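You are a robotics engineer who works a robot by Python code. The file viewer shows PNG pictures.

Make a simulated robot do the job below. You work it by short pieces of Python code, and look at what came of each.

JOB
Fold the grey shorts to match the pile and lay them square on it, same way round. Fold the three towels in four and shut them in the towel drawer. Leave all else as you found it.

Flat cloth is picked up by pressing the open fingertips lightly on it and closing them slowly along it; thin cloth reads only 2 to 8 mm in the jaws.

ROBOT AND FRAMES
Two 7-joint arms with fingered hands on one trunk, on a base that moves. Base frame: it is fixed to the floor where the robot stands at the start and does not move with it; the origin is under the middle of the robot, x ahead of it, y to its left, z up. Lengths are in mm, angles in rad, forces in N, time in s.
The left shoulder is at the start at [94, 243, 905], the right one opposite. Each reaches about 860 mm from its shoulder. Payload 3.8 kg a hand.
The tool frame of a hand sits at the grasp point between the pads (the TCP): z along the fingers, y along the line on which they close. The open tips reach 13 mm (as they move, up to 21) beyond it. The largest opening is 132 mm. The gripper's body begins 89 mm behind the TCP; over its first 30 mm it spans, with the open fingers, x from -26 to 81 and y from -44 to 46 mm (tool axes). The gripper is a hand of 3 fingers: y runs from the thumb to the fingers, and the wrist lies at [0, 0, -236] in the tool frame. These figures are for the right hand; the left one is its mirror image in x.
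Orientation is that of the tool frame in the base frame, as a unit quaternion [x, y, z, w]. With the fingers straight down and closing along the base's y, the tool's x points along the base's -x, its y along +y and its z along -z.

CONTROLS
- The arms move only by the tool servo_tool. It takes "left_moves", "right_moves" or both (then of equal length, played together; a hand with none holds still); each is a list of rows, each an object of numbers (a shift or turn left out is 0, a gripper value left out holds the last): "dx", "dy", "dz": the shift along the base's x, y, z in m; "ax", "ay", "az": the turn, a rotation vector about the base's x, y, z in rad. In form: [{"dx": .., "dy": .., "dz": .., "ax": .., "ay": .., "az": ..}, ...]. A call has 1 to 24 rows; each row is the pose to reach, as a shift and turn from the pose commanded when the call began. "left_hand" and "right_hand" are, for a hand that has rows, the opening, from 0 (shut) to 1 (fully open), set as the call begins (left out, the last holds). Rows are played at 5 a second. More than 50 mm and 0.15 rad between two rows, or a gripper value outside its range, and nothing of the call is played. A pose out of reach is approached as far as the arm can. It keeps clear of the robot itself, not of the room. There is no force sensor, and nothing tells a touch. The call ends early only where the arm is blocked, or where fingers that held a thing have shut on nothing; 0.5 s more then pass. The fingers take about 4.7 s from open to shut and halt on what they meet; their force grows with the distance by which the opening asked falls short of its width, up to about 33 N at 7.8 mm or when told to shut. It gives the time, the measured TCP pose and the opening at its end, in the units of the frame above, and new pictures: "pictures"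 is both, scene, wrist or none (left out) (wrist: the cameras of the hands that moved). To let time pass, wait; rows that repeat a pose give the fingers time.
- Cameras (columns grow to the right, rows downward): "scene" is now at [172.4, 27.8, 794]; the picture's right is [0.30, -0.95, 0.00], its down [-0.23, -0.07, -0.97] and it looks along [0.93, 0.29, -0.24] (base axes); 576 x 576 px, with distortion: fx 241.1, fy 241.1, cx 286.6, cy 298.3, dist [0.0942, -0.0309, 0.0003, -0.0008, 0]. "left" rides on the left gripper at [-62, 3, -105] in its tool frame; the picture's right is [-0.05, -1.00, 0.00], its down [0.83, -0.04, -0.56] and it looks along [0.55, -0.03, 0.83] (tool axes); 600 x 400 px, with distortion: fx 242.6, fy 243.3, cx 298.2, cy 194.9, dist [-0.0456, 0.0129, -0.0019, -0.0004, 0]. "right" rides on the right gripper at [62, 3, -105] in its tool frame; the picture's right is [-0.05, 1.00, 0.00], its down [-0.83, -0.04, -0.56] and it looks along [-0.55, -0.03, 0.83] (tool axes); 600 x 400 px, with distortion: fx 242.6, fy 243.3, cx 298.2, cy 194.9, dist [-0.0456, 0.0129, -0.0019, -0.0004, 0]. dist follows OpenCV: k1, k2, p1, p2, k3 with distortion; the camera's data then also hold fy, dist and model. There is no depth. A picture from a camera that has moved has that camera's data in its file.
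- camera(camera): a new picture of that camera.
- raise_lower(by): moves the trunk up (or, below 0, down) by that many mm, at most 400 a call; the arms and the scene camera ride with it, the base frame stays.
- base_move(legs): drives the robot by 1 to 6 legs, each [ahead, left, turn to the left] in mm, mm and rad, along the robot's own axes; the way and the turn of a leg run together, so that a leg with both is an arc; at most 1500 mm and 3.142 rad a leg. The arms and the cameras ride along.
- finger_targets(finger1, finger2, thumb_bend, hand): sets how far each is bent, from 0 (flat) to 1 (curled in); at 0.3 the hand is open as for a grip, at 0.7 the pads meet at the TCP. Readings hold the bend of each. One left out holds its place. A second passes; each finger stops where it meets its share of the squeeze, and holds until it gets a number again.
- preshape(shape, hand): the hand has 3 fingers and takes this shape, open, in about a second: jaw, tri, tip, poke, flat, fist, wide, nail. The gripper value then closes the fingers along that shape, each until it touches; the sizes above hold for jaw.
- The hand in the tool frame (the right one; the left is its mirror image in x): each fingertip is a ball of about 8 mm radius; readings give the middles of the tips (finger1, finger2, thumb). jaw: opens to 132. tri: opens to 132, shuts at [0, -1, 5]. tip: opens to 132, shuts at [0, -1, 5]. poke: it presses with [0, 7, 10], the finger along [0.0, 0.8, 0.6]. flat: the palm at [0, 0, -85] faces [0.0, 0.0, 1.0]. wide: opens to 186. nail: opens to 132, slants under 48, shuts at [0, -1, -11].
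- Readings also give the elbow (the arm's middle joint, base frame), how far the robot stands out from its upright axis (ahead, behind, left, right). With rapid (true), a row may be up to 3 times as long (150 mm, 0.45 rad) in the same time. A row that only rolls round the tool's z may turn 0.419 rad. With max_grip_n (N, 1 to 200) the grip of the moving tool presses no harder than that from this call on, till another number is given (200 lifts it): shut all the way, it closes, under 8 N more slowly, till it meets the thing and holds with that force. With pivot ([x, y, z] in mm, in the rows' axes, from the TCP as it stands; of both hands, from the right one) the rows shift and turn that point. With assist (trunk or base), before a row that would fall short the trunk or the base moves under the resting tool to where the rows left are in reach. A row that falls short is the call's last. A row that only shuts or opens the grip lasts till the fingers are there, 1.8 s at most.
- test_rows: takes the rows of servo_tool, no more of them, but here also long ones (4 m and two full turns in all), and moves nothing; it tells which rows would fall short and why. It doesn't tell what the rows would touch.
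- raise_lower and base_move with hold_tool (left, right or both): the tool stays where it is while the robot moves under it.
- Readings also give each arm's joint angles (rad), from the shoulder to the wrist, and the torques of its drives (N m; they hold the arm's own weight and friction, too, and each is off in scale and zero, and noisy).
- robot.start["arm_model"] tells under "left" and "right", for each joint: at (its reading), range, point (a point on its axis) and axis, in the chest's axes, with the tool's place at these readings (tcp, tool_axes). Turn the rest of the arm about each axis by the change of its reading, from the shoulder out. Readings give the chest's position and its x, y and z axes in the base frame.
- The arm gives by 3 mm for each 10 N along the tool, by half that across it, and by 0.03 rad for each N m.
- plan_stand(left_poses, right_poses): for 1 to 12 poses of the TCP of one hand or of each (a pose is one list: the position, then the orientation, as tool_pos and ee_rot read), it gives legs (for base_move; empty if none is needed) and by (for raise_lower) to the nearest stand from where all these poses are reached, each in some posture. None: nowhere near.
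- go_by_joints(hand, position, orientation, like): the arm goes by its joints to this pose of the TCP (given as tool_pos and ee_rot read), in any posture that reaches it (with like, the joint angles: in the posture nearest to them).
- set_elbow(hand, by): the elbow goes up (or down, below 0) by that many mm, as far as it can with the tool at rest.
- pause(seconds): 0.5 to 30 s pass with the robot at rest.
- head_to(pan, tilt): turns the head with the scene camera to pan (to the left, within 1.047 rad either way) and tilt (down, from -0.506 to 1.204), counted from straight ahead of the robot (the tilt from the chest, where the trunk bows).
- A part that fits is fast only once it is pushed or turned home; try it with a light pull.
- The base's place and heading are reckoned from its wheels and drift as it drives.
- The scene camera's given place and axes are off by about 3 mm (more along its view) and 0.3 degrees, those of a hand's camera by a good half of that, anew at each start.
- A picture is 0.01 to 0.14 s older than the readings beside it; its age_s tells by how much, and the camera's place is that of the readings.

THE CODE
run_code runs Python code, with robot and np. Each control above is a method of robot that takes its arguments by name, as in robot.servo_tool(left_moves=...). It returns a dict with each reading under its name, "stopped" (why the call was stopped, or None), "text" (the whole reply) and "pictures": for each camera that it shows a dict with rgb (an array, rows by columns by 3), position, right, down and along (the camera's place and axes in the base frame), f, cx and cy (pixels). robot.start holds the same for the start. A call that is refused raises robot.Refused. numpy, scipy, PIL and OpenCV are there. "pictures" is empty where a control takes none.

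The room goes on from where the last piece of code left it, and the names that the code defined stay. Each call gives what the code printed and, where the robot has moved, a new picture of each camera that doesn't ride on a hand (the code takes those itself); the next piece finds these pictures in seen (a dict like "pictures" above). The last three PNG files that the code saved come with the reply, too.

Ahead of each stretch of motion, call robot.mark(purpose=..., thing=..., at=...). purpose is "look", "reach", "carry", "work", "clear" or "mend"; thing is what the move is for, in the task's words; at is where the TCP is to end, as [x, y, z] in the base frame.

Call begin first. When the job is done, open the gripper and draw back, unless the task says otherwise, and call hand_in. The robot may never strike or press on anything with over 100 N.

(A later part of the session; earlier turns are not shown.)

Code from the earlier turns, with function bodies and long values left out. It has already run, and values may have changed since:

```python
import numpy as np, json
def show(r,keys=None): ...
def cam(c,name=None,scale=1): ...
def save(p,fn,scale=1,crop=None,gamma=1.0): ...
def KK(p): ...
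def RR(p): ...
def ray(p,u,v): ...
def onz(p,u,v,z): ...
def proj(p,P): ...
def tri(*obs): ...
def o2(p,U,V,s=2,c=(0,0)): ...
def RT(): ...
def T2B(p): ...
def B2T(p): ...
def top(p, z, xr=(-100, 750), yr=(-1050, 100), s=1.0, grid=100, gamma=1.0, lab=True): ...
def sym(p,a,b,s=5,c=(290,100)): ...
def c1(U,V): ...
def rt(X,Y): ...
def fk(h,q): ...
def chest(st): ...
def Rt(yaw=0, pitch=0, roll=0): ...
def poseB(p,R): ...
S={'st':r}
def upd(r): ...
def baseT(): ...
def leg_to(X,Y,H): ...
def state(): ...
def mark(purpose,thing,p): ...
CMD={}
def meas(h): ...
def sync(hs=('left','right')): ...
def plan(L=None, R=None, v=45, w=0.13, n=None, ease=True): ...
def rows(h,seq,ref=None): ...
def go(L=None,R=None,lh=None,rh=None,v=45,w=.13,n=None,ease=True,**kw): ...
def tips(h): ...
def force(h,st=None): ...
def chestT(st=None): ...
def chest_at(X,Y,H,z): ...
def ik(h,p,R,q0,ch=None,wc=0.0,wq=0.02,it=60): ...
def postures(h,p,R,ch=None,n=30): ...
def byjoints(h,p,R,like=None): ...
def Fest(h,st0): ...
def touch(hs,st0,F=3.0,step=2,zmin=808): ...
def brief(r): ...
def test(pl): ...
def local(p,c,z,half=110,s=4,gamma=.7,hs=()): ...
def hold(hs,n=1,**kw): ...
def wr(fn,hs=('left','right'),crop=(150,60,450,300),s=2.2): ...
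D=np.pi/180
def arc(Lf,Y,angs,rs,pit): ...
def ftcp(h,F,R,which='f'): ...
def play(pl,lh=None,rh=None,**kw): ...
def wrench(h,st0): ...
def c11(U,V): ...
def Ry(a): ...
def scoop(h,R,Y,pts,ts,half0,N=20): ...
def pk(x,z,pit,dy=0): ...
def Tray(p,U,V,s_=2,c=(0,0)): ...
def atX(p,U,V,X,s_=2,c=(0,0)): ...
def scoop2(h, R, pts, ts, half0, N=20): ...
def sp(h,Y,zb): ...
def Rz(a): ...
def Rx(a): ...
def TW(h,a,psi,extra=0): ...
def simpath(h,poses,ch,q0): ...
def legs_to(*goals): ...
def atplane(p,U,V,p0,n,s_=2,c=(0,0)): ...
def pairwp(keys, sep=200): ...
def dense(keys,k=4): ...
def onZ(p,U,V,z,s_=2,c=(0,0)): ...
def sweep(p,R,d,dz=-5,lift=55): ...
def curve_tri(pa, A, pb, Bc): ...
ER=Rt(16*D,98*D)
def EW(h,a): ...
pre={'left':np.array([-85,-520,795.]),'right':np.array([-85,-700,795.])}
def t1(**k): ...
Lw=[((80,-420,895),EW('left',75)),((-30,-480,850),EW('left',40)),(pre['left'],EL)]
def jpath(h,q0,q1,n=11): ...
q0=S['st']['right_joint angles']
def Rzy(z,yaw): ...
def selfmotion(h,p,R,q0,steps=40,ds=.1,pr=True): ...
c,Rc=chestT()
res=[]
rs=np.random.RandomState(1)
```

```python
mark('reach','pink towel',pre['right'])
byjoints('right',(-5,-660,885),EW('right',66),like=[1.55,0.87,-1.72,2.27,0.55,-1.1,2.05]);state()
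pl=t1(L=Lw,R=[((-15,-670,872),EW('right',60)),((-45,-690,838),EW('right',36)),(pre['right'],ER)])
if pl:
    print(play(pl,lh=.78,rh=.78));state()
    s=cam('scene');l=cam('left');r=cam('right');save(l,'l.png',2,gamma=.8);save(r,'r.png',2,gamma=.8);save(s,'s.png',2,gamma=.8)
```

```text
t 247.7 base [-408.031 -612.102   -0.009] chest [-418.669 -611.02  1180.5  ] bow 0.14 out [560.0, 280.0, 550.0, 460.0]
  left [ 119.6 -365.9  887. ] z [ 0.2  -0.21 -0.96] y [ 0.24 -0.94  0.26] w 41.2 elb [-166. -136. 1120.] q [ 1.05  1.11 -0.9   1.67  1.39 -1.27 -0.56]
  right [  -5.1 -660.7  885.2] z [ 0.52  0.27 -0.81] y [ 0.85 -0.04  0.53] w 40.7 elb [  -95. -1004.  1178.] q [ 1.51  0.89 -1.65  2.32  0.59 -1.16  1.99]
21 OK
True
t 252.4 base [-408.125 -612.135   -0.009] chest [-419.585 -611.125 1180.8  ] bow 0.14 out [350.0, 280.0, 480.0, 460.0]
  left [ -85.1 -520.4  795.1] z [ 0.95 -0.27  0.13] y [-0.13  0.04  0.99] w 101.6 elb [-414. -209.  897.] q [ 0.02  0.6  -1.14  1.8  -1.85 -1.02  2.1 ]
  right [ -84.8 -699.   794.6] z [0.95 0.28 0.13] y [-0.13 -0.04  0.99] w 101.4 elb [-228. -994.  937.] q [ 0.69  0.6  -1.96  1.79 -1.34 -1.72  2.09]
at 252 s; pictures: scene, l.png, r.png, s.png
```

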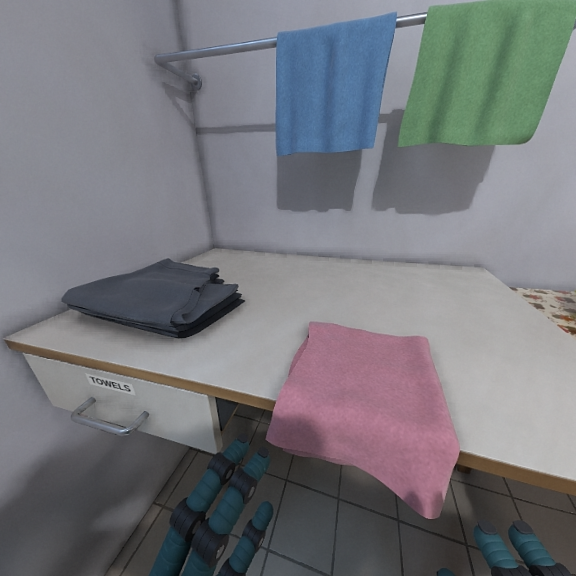

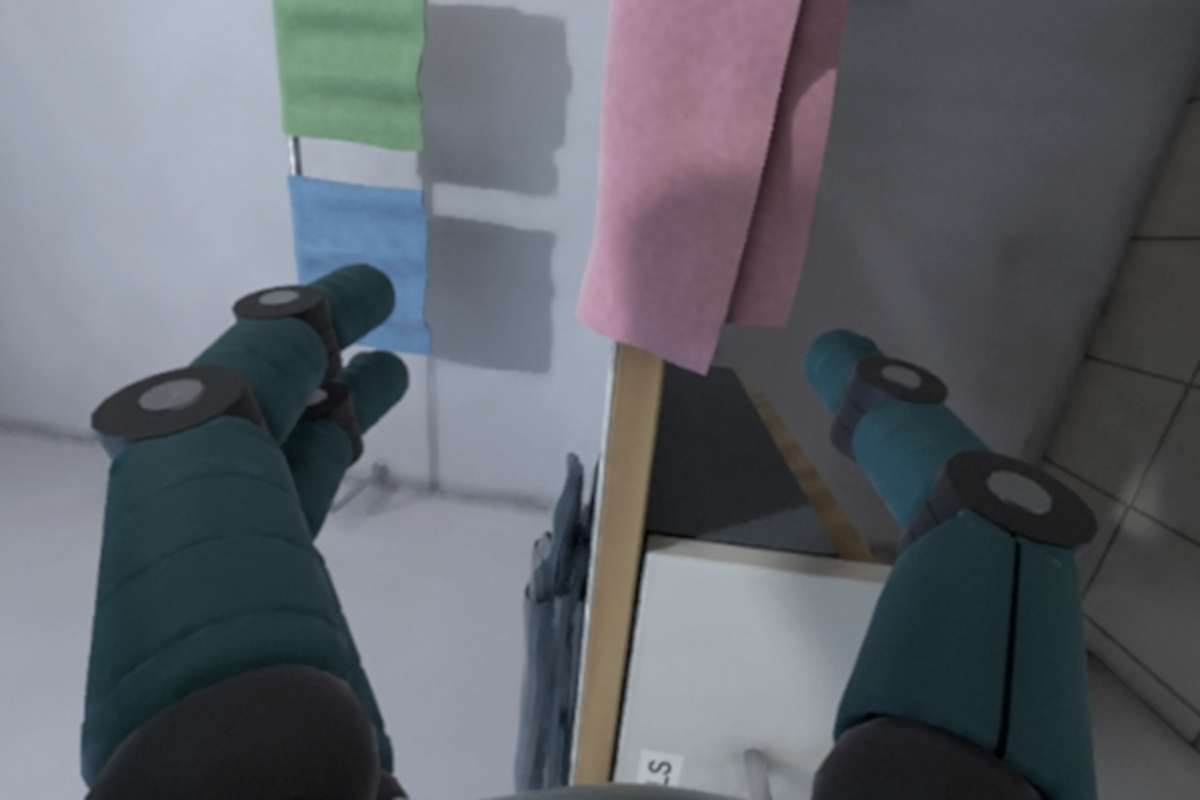

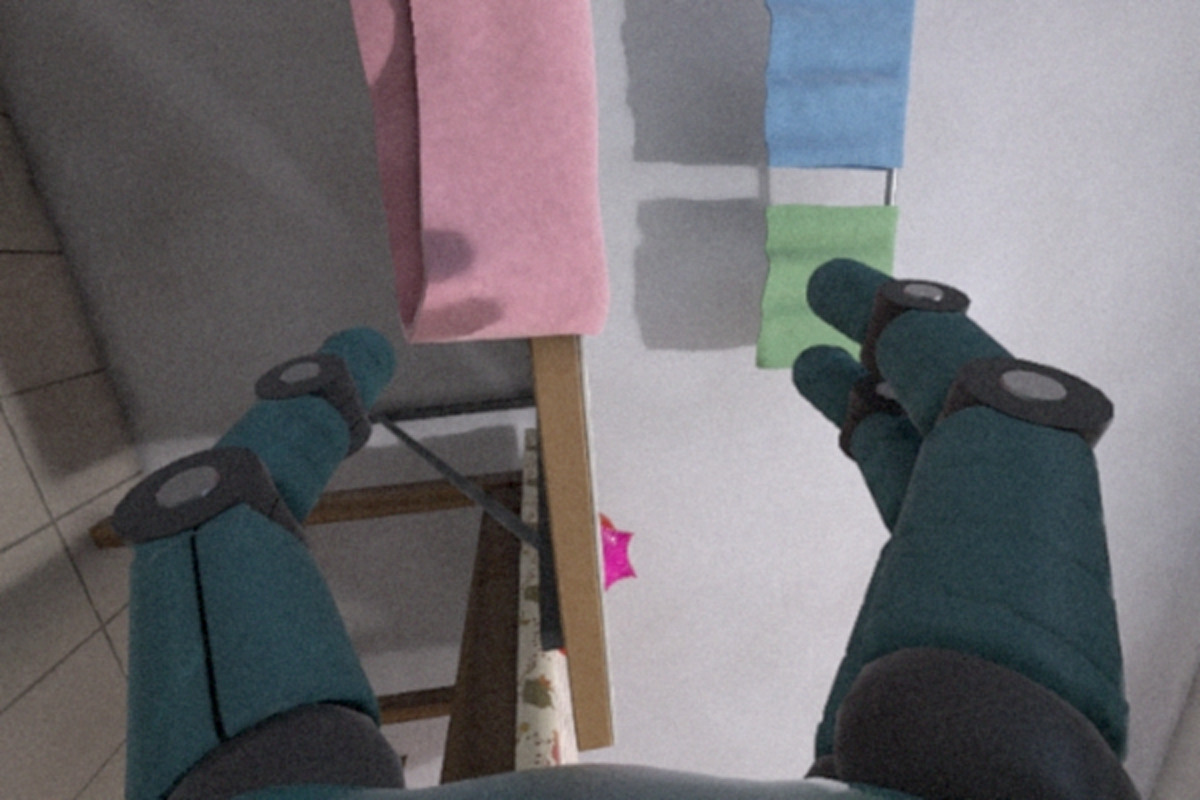

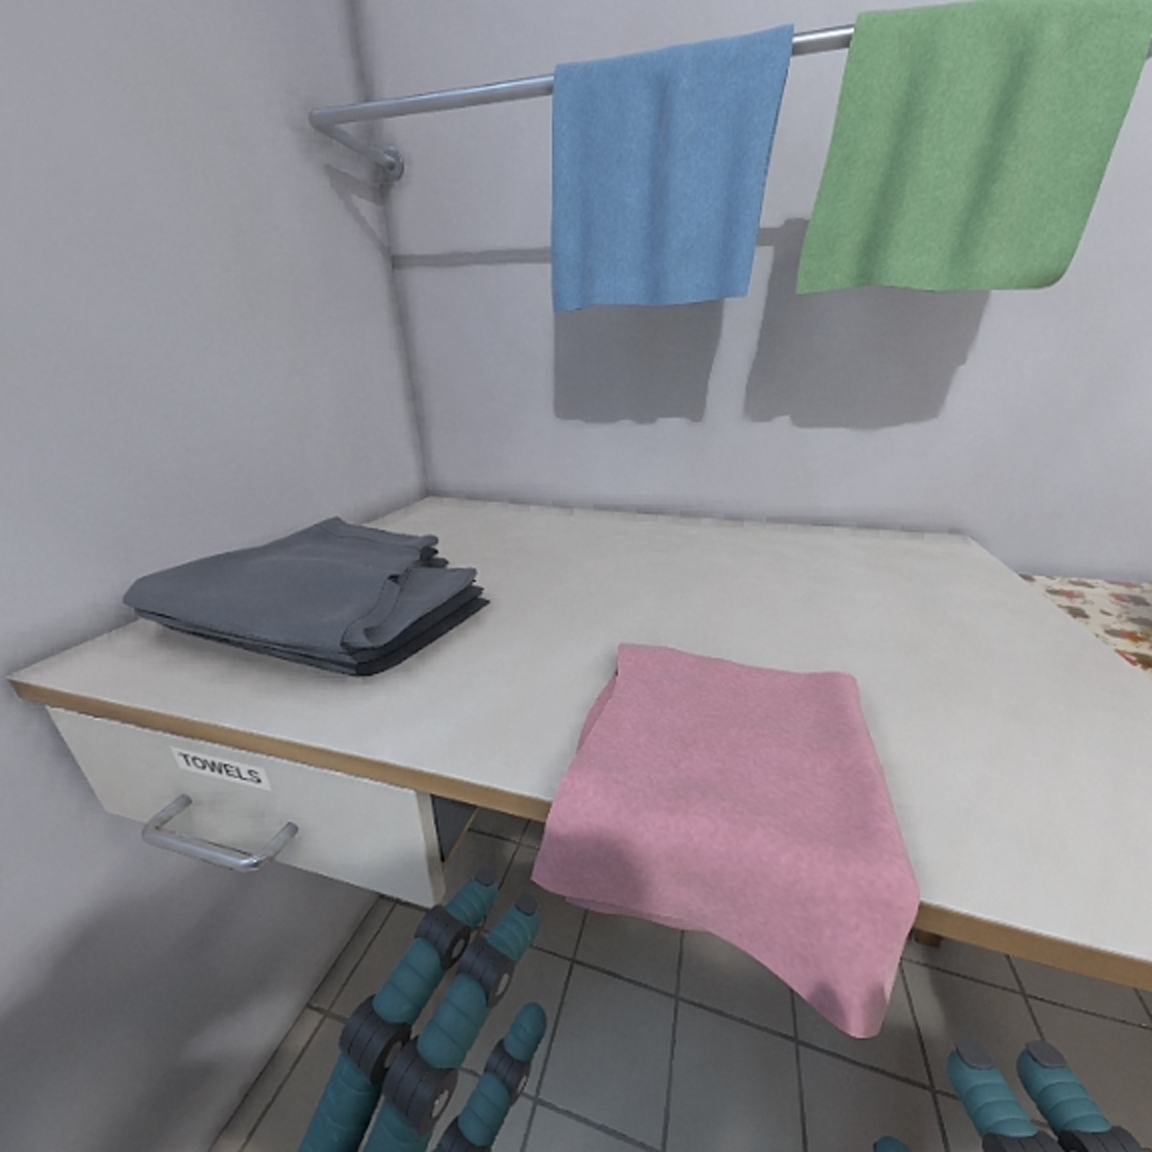

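```python
for nm,ob in (('top L',[o2(l,707,374),o2(s,532,879)]),('low L',[o2(l,786,326),o2(s,568,902)]),('crease',[o2(r,410,342),o2(s,865,1036)])):
    X,e=tri(*ob);print(nm,B2T(X).round(),e)
for X in(-20,-10,0): print(X,'l low',[atX(l,U,V,X).round() for U,V in((786,326),(812,200),(848,10))],'r low',[atX(r,U,V,X).round() for U,V in((402,320),(385,200),(355,20))])
for X in(-35,-25): print(X,'r top',[atX(r,U,V,X).round() for U,V in((424,290),(418,150))], 'crease side',atX(r,600,333,X+35).round())
print('edge', onZ(s,500,790,800).round(),onZ(s,1000,915,800).round(), atX(r,580,345,13).round(),atX(r,532,345,13).round(),atX(l,615,350,13).round(),atX(l,660,370,13).round())
print(tips('left')[2],tips('right')[2])
```

```text
top L [  -9. -499.  757.] [array([-0.7,  2.6]), array([1.6, 0.2])]
low L [   1. -521.  727.] [array([-0.7,  2.1]), array([1.2, 0.4])]
crease [ -21. -698.  732.] [array([-1.3, -2.7]), array([2.2, 0.6])]
-20 l low [array([ -20., -525.,  733.]), array([ -20., -568.,  732.]), array([ -20., -624.,  733.])] r low [array([ -20., -692.,  731.]), array([ -20., -651.,  733.]), array([ -20., -598.,  735.])]
-10 l low [array([ -10., -524.,  730.]), array([ -10., -569.,  730.]), array([ -10., -628.,  730.])] r low [array([ -10., -693.,  728.]), array([ -10., -650.,  731.]), array([ -10., -594.,  732.])]
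0 l low [array([   0., -523.,  727.]), array([   0., -570.,  727.]), array([   0., -632.,  727.])] r low [array([   0., -695.,  725.]), array([   0., -649.,  728.]), array([   0., -590.,  729.])]
-35 r top [array([ -35., -681.,  744.]), array([ -35., -639.,  750.])] crease side [   0. -709.  805.]
-25 r top [array([ -25., -682.,  742.]), array([ -25., -638.,  748.])] crease side [  10. -711.  806.]
edge [  16. -465.  800.] [  21. -753.  800.] [  13. -716.  797.] [  13. -713.  775.] [  13. -502.  796.] [  13. -495.  775.]
[ -73.599 -523.187  735.95 ] [ -73.326 -695.34   735.067]
at 252 s; pictures: none, as the robot has not moved
```

```python
EL=Rt(-16*D,115*D);ER=Rt(16*D,115*D)
YL,YR=-542,-678
def th2tcp(th,R,half): return np.array(th,float)-R@[0,-half,4]
sL,sR=np.array([-30,YL+4,708.]),np.array([-35,YR-4,706.])
pa=plan(L=[(th2tcp(sL,EL,60),EL)],R=[(th2tcp(sR,ER,60),ER)],v=20,w=.08)
def sp2(s0,Y,zb): return [s0,(20,Y,zb-19),(18,Y,zb+15),(-4,Y,767),(-22,Y,782)]
ts=[0,.8,1.6,2.6,3.6]
pb={'left':scoop2('left',EL,sp2(sL,YL,727),ts,60),'right':scoop2('right',ER,sp2(sR,YR,726),ts,60)}
t_=test({h:pa[h]+pb[h] for h in pa})
if 'every row' in t_['text']:
    mark('reach','pink towel',pb['left'][-1][0])
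    print(play(pa) and play(pb,lh=0,rh=0)); state()
    s=cam('scene');l=cam('left');r=cam('right');save(l,'l.png',2,gamma=.8);save(r,'r.png',2,gamma=.8)
else: print(t_['text'])
```

```text
25 rows: every row is in reach
True
t 258.4 base [-408.031 -612.102   -0.009] chest [-419.174 -611.089 1180.6  ] bow 0.14 out [400.0, 280.0, 420.0, 410.0]
  left [ -29.5 -539.   789.3] z [ 0.87 -0.25  0.42] y [-0.4   0.12  0.91] w 0.0 elb [-344. -270.  873.] q [ 0.24  0.4  -1.18  1.33 -2.07 -1.29  2.42]
  right [ -28.9 -679.6  789.1] z [0.87 0.25 0.42] y [-0.4  -0.12  0.91] w 0.0 elb [-241. -944.  907.] q [ 0.63  0.43 -1.78  1.32 -1.55 -1.69  2.32]
at 258 s; pictures: scene, l.png, r.png
```

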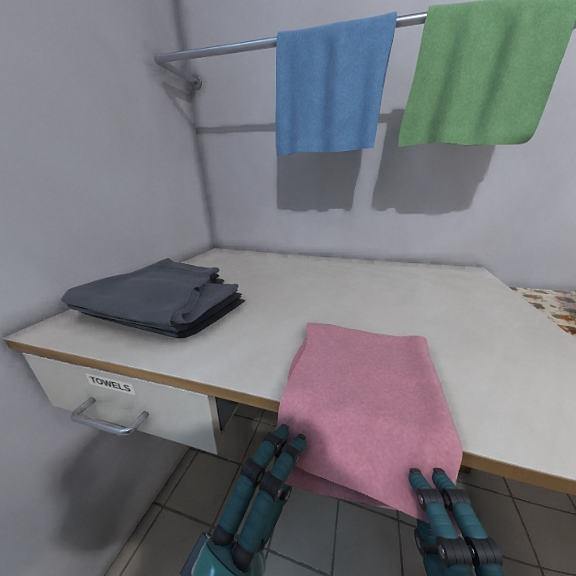

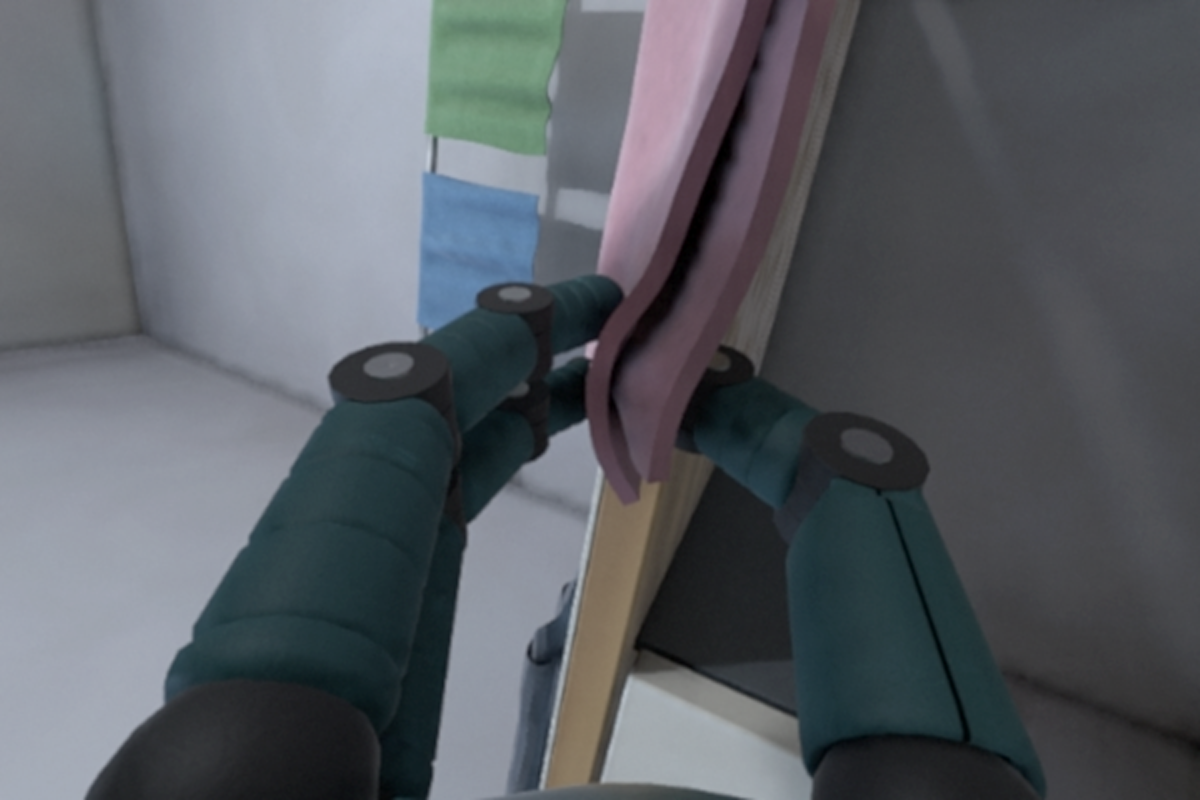

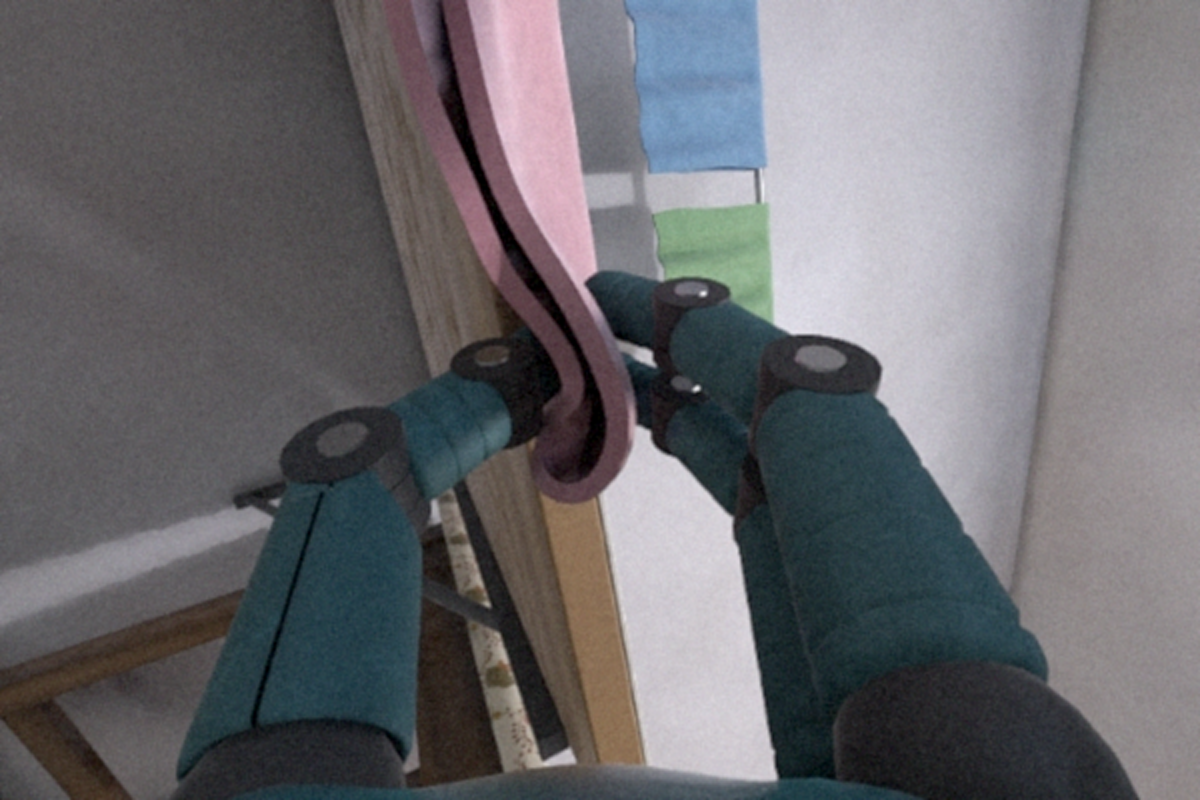

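```python
def foldwp(keys,YL,YR,k=4):
    K=dense(keys,k)
    return [((x,YL,z),EW('left',a)) for x,z,a in K],[((x,YR,z),EW('right',a)) for x,z,a in K]
kF=[(-29,789,0),(-22,830,18),(20,874,45),(72,900,70),(125,880,90),(166,842,105)]
L,R=foldwp(kF,-539,-680);pl=plan(L,R,v=22,w=.11);t_=test(pl)
if 'every row' in t_['text']:
    mark('work','pink towel',L[-1][0])
    print(play(pl));state()
    s=cam('scene');save(s,'s.png',4,crop=(260,230,500,460),gamma=.8)
    l=cam('left');r=cam('right');save(np.hstack([l['rgb'],r['rgb']]),'w.png',1.6,gamma=.8)
    save(np.hstack([top(p,809,(-50,300),(-800,-450),1.8,grid=50,gamma=.8) for p in (s,l,r)]),'t.png')
else: print(t_['text'])
```

```text
18 rows: every row is in reach
True
t 262.6 base [-408.125 -612.135   -0.009] chest [-419.047 -611.151 1180.3  ] bow 0.14 out [620.0, 280.0, 380.0, 400.0]
  left [ 165.7 -539.4  842.9] z [ 0.18 -0.25 -0.95] y [0.98 0.11 0.16] w 0.0 elb [-117. -313. 1003.] q [ 1.    0.39 -0.51  1.32  0.84 -1.56  0.78]
  right [ 166.4 -678.7  842.4] z [ 0.18  0.25 -0.95] y [ 0.98 -0.11  0.16] w 0.0 elb [ -80. -951. 1116.] q [ 1.35  0.65 -1.25  1.3   1.39 -1.11  0.99]
at 263 s; pictures: scene, s.png, w.png, t.png
```

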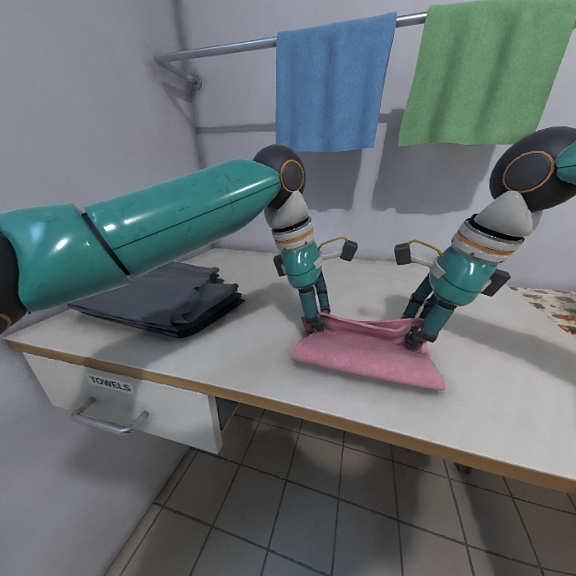

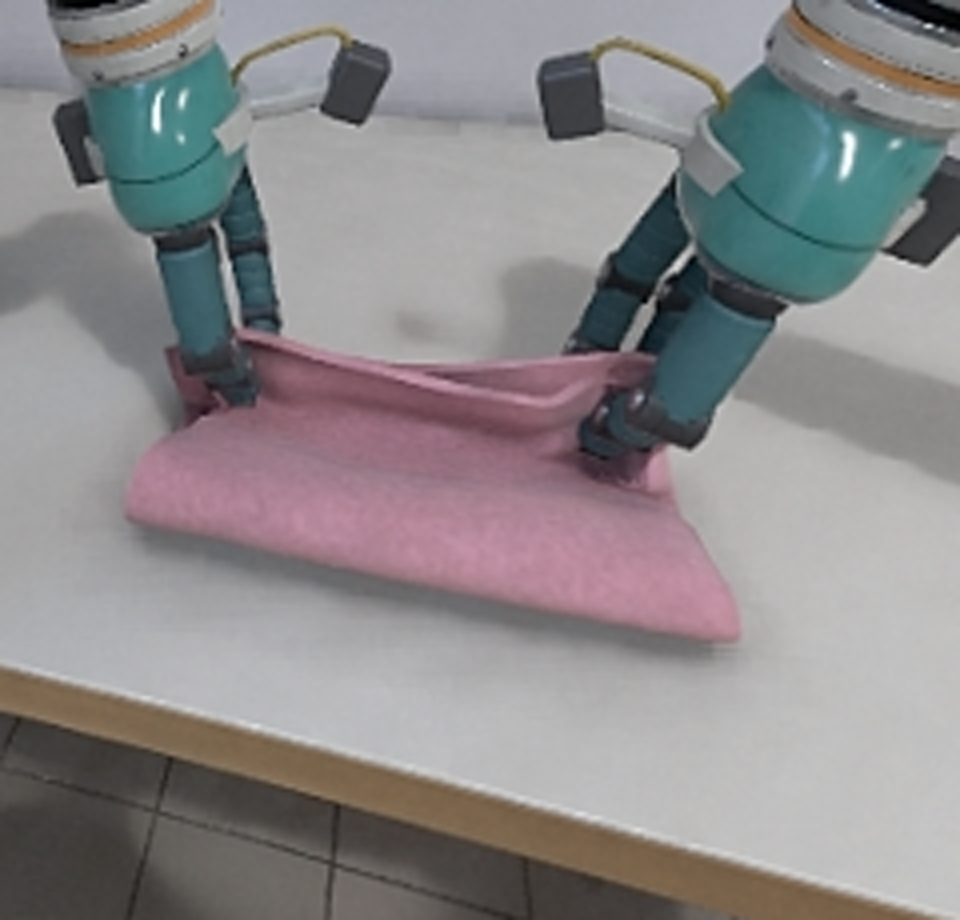

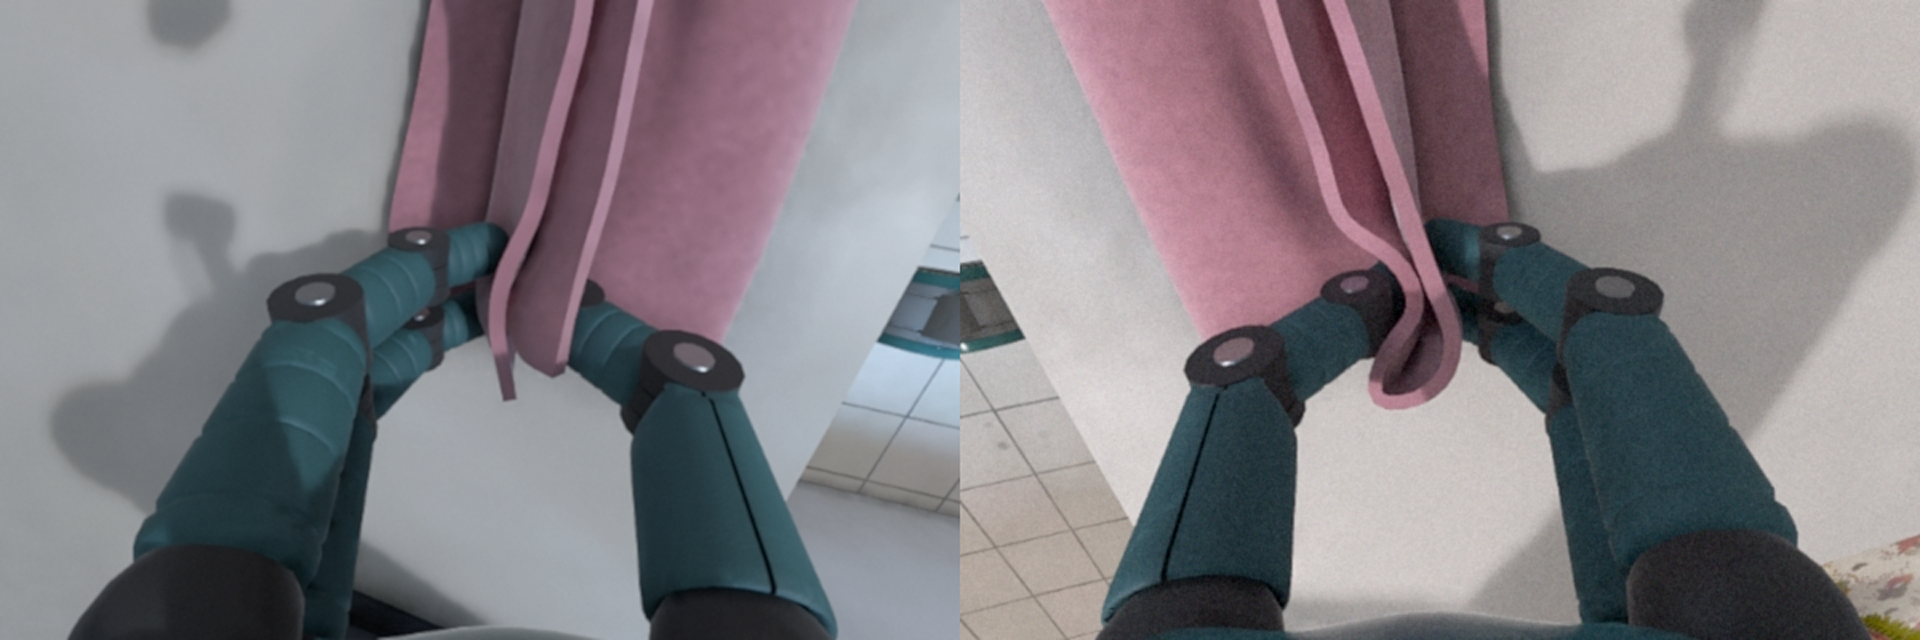

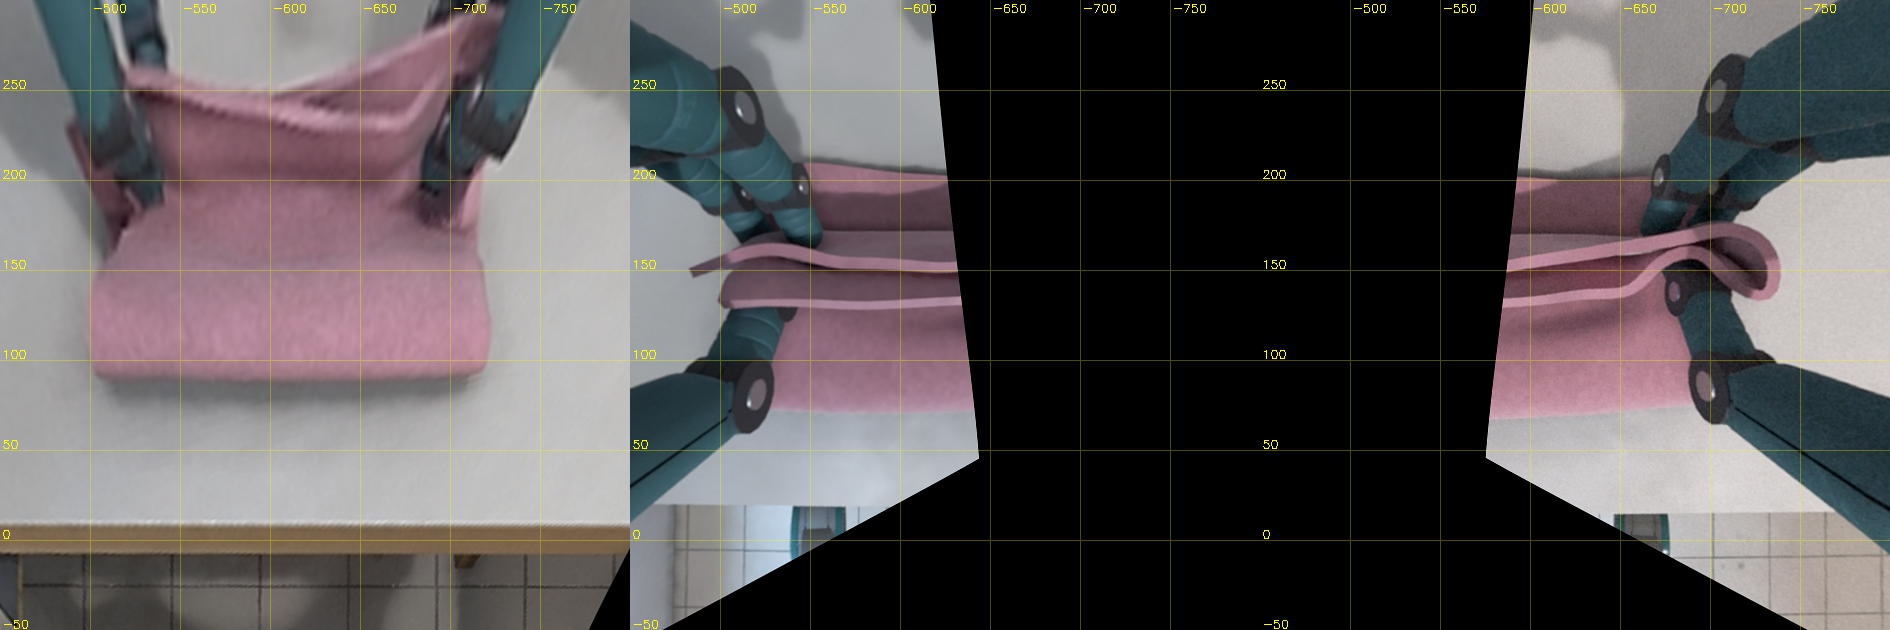

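```python
pL,pR=CMD['left'][0].copy(),CMD['right'][0].copy();RL,RR_=CMD['left'][1],CMD['right'][1]
def sweep2(p,R,d,dz=-4):
    d=np.array(d,float)
    return [(p+d*k+[0,0,z],R) for k,z in((2,0),(5,dz/2),(9,dz),(16,dz),(27,dz),(40,dz),(53,dz),(63,dz+6),(68,dz+22),(66,dz+42))]
pl={'left':sweep2(pL,RL,(1,0,0)),'right':sweep2(pR,RR_,(1,0,0))}
t_=test(pl)
def look3(z=818,xr=(-50,300),yr=(-800,-450),crop=(260,230,500,460)):
    global s,l,r
    s=cam('scene');save(s,'s.png',4,crop=crop,gamma=.8)
    l=cam('left');r=cam('right');save(np.hstack([l['rgb'],r['rgb']]),'w.png',1.6,gamma=.8)
    save(np.hstack([top(p,z,xr,yr,630/(yr[1]-yr[0]),grid=50,gamma=.8) for p in (s,l,r)]),'t.png')
if 'every row' in t_['text']:
    mark('clear','pink towel',pl['left'][-1][0])
    print(play(pl,lh=.3,rh=.3));state();look3()
else: print(t_['text'])
```

```text
10 rows: every row is in reach
True
t 265.2 base [-408.125 -612.135   -0.009] chest [-418.702 -610.926 1180.7  ] bow 0.14 out [700.0, 280.0, 340.0, 350.0]
  left [ 231.7 -538.4  879.5] z [ 0.18 -0.25 -0.95] y [0.98 0.11 0.16] w 39.7 elb [ -79. -353. 1062.] q [ 1.22  0.33 -0.48  0.93  0.87 -1.5   0.61]
  right [ 232.3 -679.5  879.1] z [ 0.18  0.25 -0.95] y [ 0.98 -0.11  0.16] w 39.7 elb [ -63. -895. 1137.] q [ 1.47  0.51 -1.21  0.89  1.52 -1.18  0.72]
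at 265 s; pictures: scene, s.png, w.png, t.png
```

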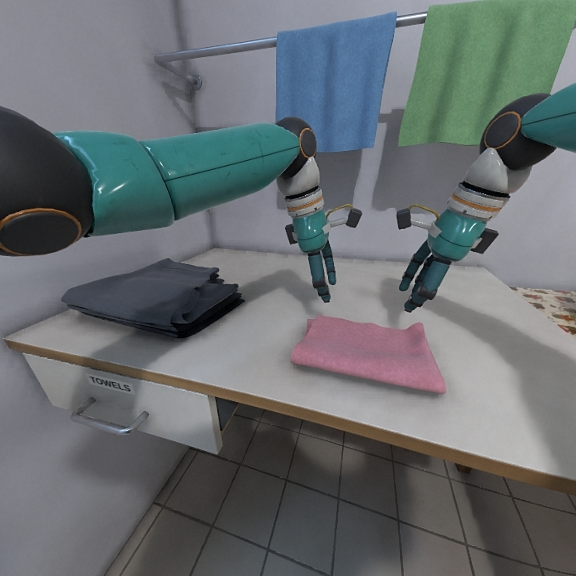

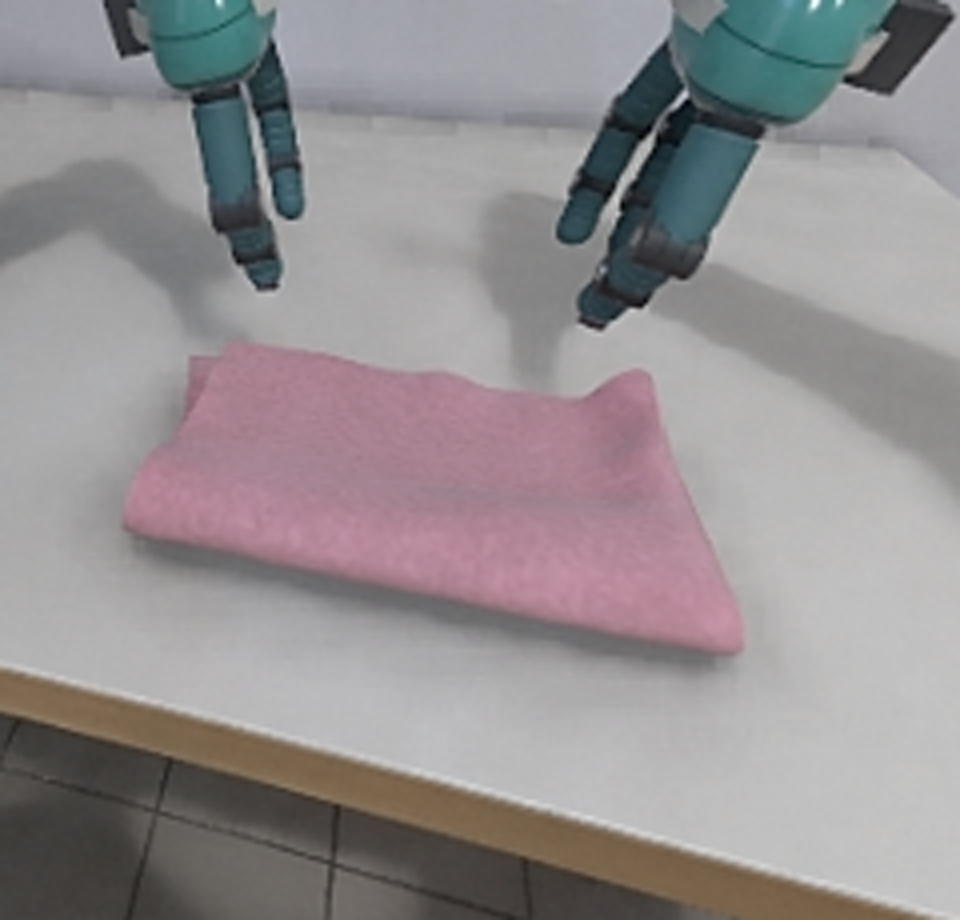

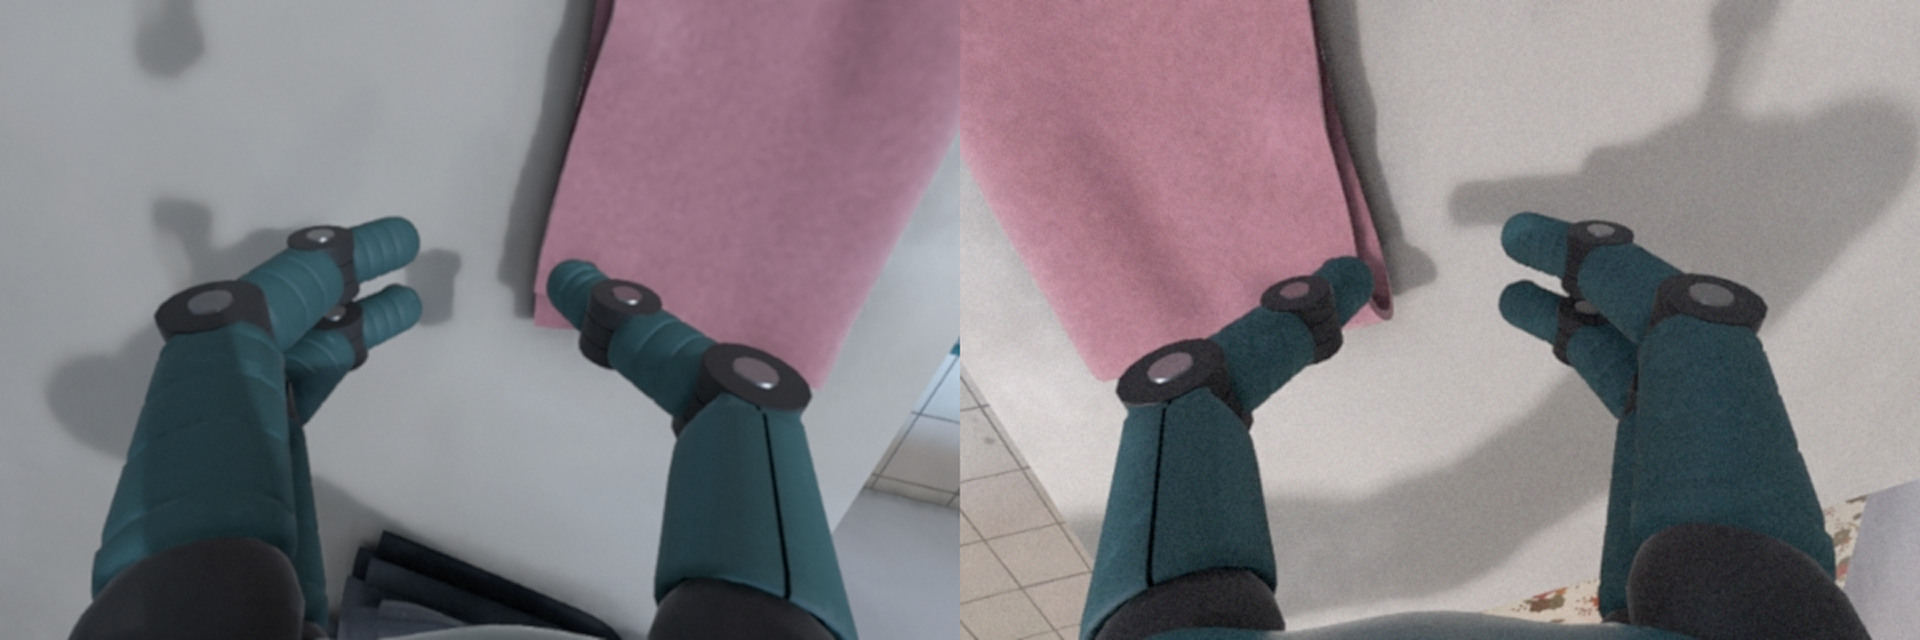

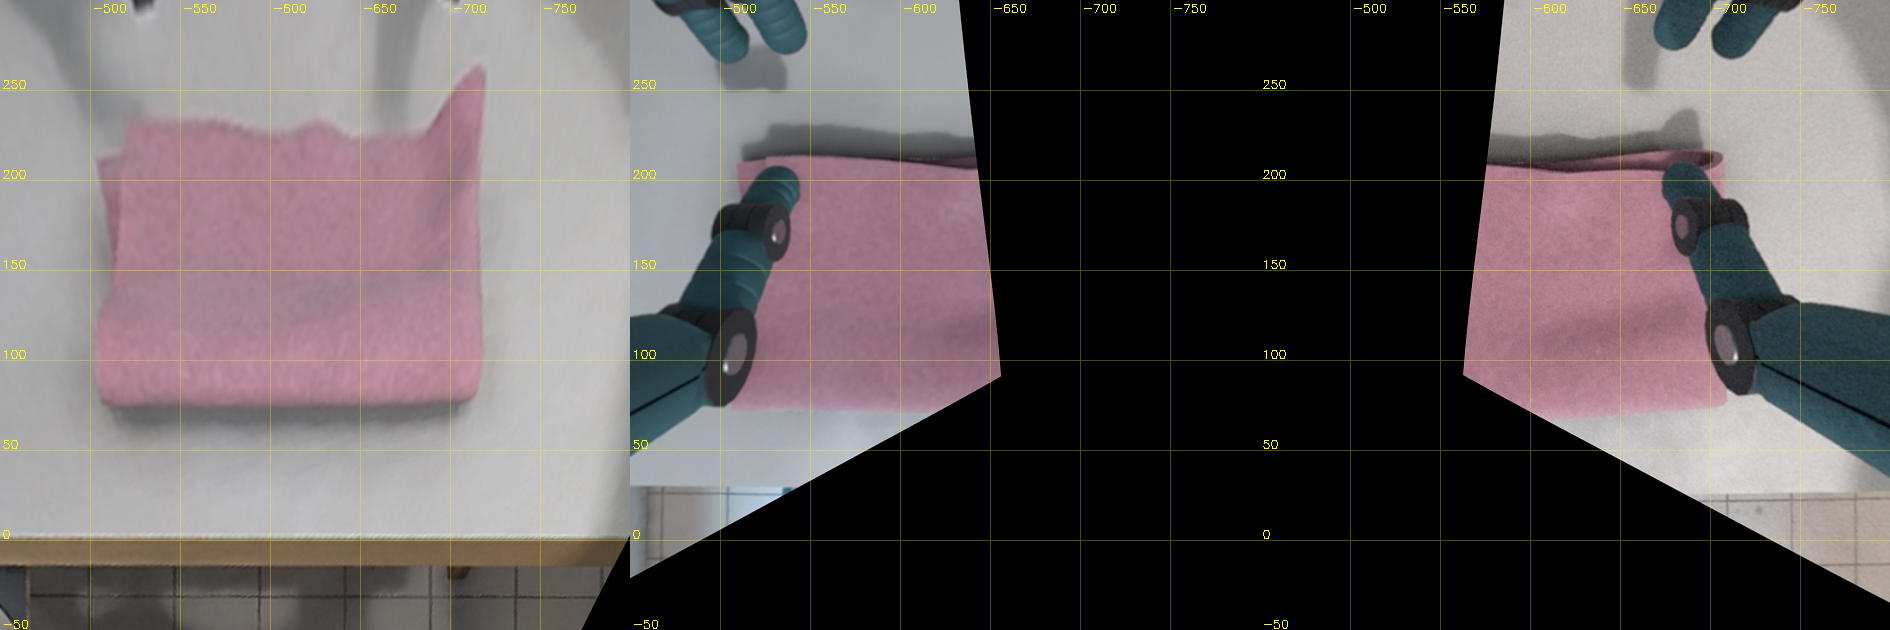

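```python
def chk(h,p,R,ch,q0):
    q,e,pts,m=ik(h,p,R,q0,ch);print('  ',h,'err %.0f'%e,'margin %.2f'%m,'q',q.round(2),'elb',pts[3].round(),'sh-wr %.0f'%np.linalg.norm(pts[1]-pts[5]))
for b in((-205,-720,.3,1137),(-205,-700,.2,1137),(-205,-720,.3,1182),(-205,-700,.15,1182)):
    ch=chest_at(*b);print(b)
    chk('left',(552,-365,1165),Rt(8*D,115*D),ch,[1.06,.24,.18,1.46,-.12,-.2,.24]);chk('right',(552,-565,1160),Rt(20*D,115*D),ch,[1.2,-.04,-.22,1.3,-1.26,-.42,1.28])
print('drawer')
for b in((-480,-600,.6,1182),(-500,-600,.5,1137),(-480,-620,.6,1100),(-560,-520,.35,1137)):
    ch=chest_at(*b);print(b)
    for X,z,a in((-50,790,95),(-170,665,100)):
        chk('left',(X,-135,z),EW('left',a),ch,[1.,.39,-.51,1.32,.84,-1.56,.78]);chk('right',(X,-275,z),EW('right',a),ch,[1.35,.65,-1.25,1.3,1.39,-1.11,.99])
print(robot.start['stands out'] if 'stands out' in robot.start else '')
```

```text
(-205, -720, 0.3, 1137)
   left err 0 margin 0.48 q [ 1.33  0.08  0.23  0.93 -0.2   0.08  0.18] elb [  54. -439.  990.] sh-wr 581
   right err 0 margin 0.50 q [ 1.17  0.1  -0.13  1.25 -1.25 -0.38  1.35] elb [ 146. -824.  947.] sh-wr 538
(-205, -700, 0.2, 1137)
   left err 0 margin 0.51 q [ 1.22  0.1   0.26  1.13 -0.24 -0.02  0.19] elb [  62. -431.  961.] sh-wr 556
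   right err 0 margin 0.50 q [ 1.23  0.1  -0.24  1.17 -1.3  -0.38  1.5 ] elb [ 141. -827.  962.] sh-wr 550
(-205, -720, 0.3, 1182)
   left err 0 margin 0.46 q [ 1.27  0.06  0.26  0.57 -0.11  0.35  0.07] elb [  45. -442. 1068.] sh-wr 612
   right err 0 margin 0.50 q [ 1.06  0.1  -0.24  1.03 -1.66 -0.42  1.87] elb [ 132. -835. 1005.] sh-wr 569
(-205, -700, 0.15, 1182)
   left err 0 margin 0.48 q [ 1.06  0.08  0.32  0.98 -0.23  0.14  0.14] elb [  50. -439. 1007.] sh-wr 575
   right err 0 margin 0.49 q [ 1.21  0.09 -0.5   0.83 -1.64 -0.52  2.13] elb [ 128. -837. 1045.] sh-wr 591
drawer
(-480, -600, 0.6, 1182)
   left err 0 margin 0.71 q [ 1.05  0.44 -0.51  0.84  1.12 -1.3  -0.26] elb [-412. -178. 1027.] sh-wr 590
   right err 0 margin 0.75 q [ 1.33  0.35 -1.4   1.34  0.82 -1.23  2.08] elb [ -70. -617. 1079.] sh-wr 523
   left err 0 margin 0.80 q [ 0.73  0.54 -0.56  1.03  1.11 -1.2  -0.29] elb [-504. -174.  962.] sh-wr 569
   right err 0 margin 0.49 q [ 1.12  0.09 -1.48  1.16  0.63 -1.14  2.22] elb [-144. -597.  996.] sh-wr 551
(-500, -600, 0.5, 1137)
   left err 0 margin 0.58 q [ 1.07  0.64 -0.4   1.18  1.12 -1.43 -0.05] elb [-422. -137.  970.] sh-wr 549
   right err 0 margin 0.70 q [ 1.55  0.35 -1.33  1.37  0.87 -1.31  2.01] elb [ -78. -625. 1050.] sh-wr 517
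   left err 0 margin 0.71 q [ 0.72  0.73 -0.43  1.36  1.11 -1.3  -0.09] elb [-524. -135.  917.] sh-wr 519
   right err 0 margin 0.53 q [ 1.33  0.13 -1.42  1.29  0.67 -1.24  2.17] elb [-140. -607.  965.] sh-wr 531
(-480, -620, 0.6, 1100)
   left err 0 margin 0.50 q [ 1.23  0.67 -0.42  1.24  1.16 -1.51 -0.04] elb [-418. -140.  946.] sh-wr 539
   right err 0 margin 0.54 q [ 1.66  0.47 -1.27  1.57  0.88 -1.47  2.14] elb [ -24. -613. 1022.] sh-wr 481
   left err 0 margin 0.60 q [ 0.86  0.76 -0.4   1.45  1.13 -1.41 -0.09] elb [-524. -144.  886.] sh-wr 504
   right err 0 margin 0.59 q [ 1.44  0.22 -1.37  1.48  0.66 -1.41  2.3 ] elb [ -88. -592.  932.] sh-wr 498
(-560, -520, 0.35, 1137)
   left err 0 margin 0.59 q [ 1.01  0.64 -0.39  1.3   1.04 -1.41  0.17] elb [-427.  -72.  958.] sh-wr 529
   right err 0 margin 0.79 q [ 1.54  0.42 -1.33  1.39  0.91 -1.22  1.82] elb [-138. -629. 1053.] sh-wr 514
   left err 0 margin 0.73 q [ 0.66  0.71 -0.43  1.5   1.01 -1.28  0.17] elb [-531.  -62.  905.] sh-wr 493
   right err 0 margin 0.66 q [ 1.3   0.26 -1.43  1.41  0.68 -1.18  2.02] elb [-184. -618.  966.] sh-wr 510
[540.0, 300.0, 550.0, 450.0]
at 265 s; pictures: none, as the robot has not moved
```

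```python
pl=plan(L=[((185,-542,868),EW('left',112)),((155,-545,838),EW('left',115))],R=[((185,-677,868),EW('right',112)),((155,-675,838),EW('right',115))],v=25)
t_=test(pl)
if 'every row' in t_['text']:
    mark('work','pink towel',(155,-545,825))
    play(pl); st0=S['st']
    go(L=[((155,-545,826),None)],R=[((155,-675,826),None)],n=2)
    for h in('left','right'): print(h,meas(h)[0].round(1),Fest(h,st0).round(1),S['st'][h+'_bend'],tips(h)[:,2].round(1))
    look3()
```

```text
5 rows: every row is in reach
left [ 154.6 -545.   828.1] [0.8 0.1 5.7] [0.58, 0.58, 0.58] [825.6 820.3 824.2]
right [ 155.5 -674.3  827.7] [1.4 0.2 3.3] [0.58, 0.58, 0.58] [825.6 819.1 824.6]
at 267 s; pictures: scene, s.png, w.png, t.png
```

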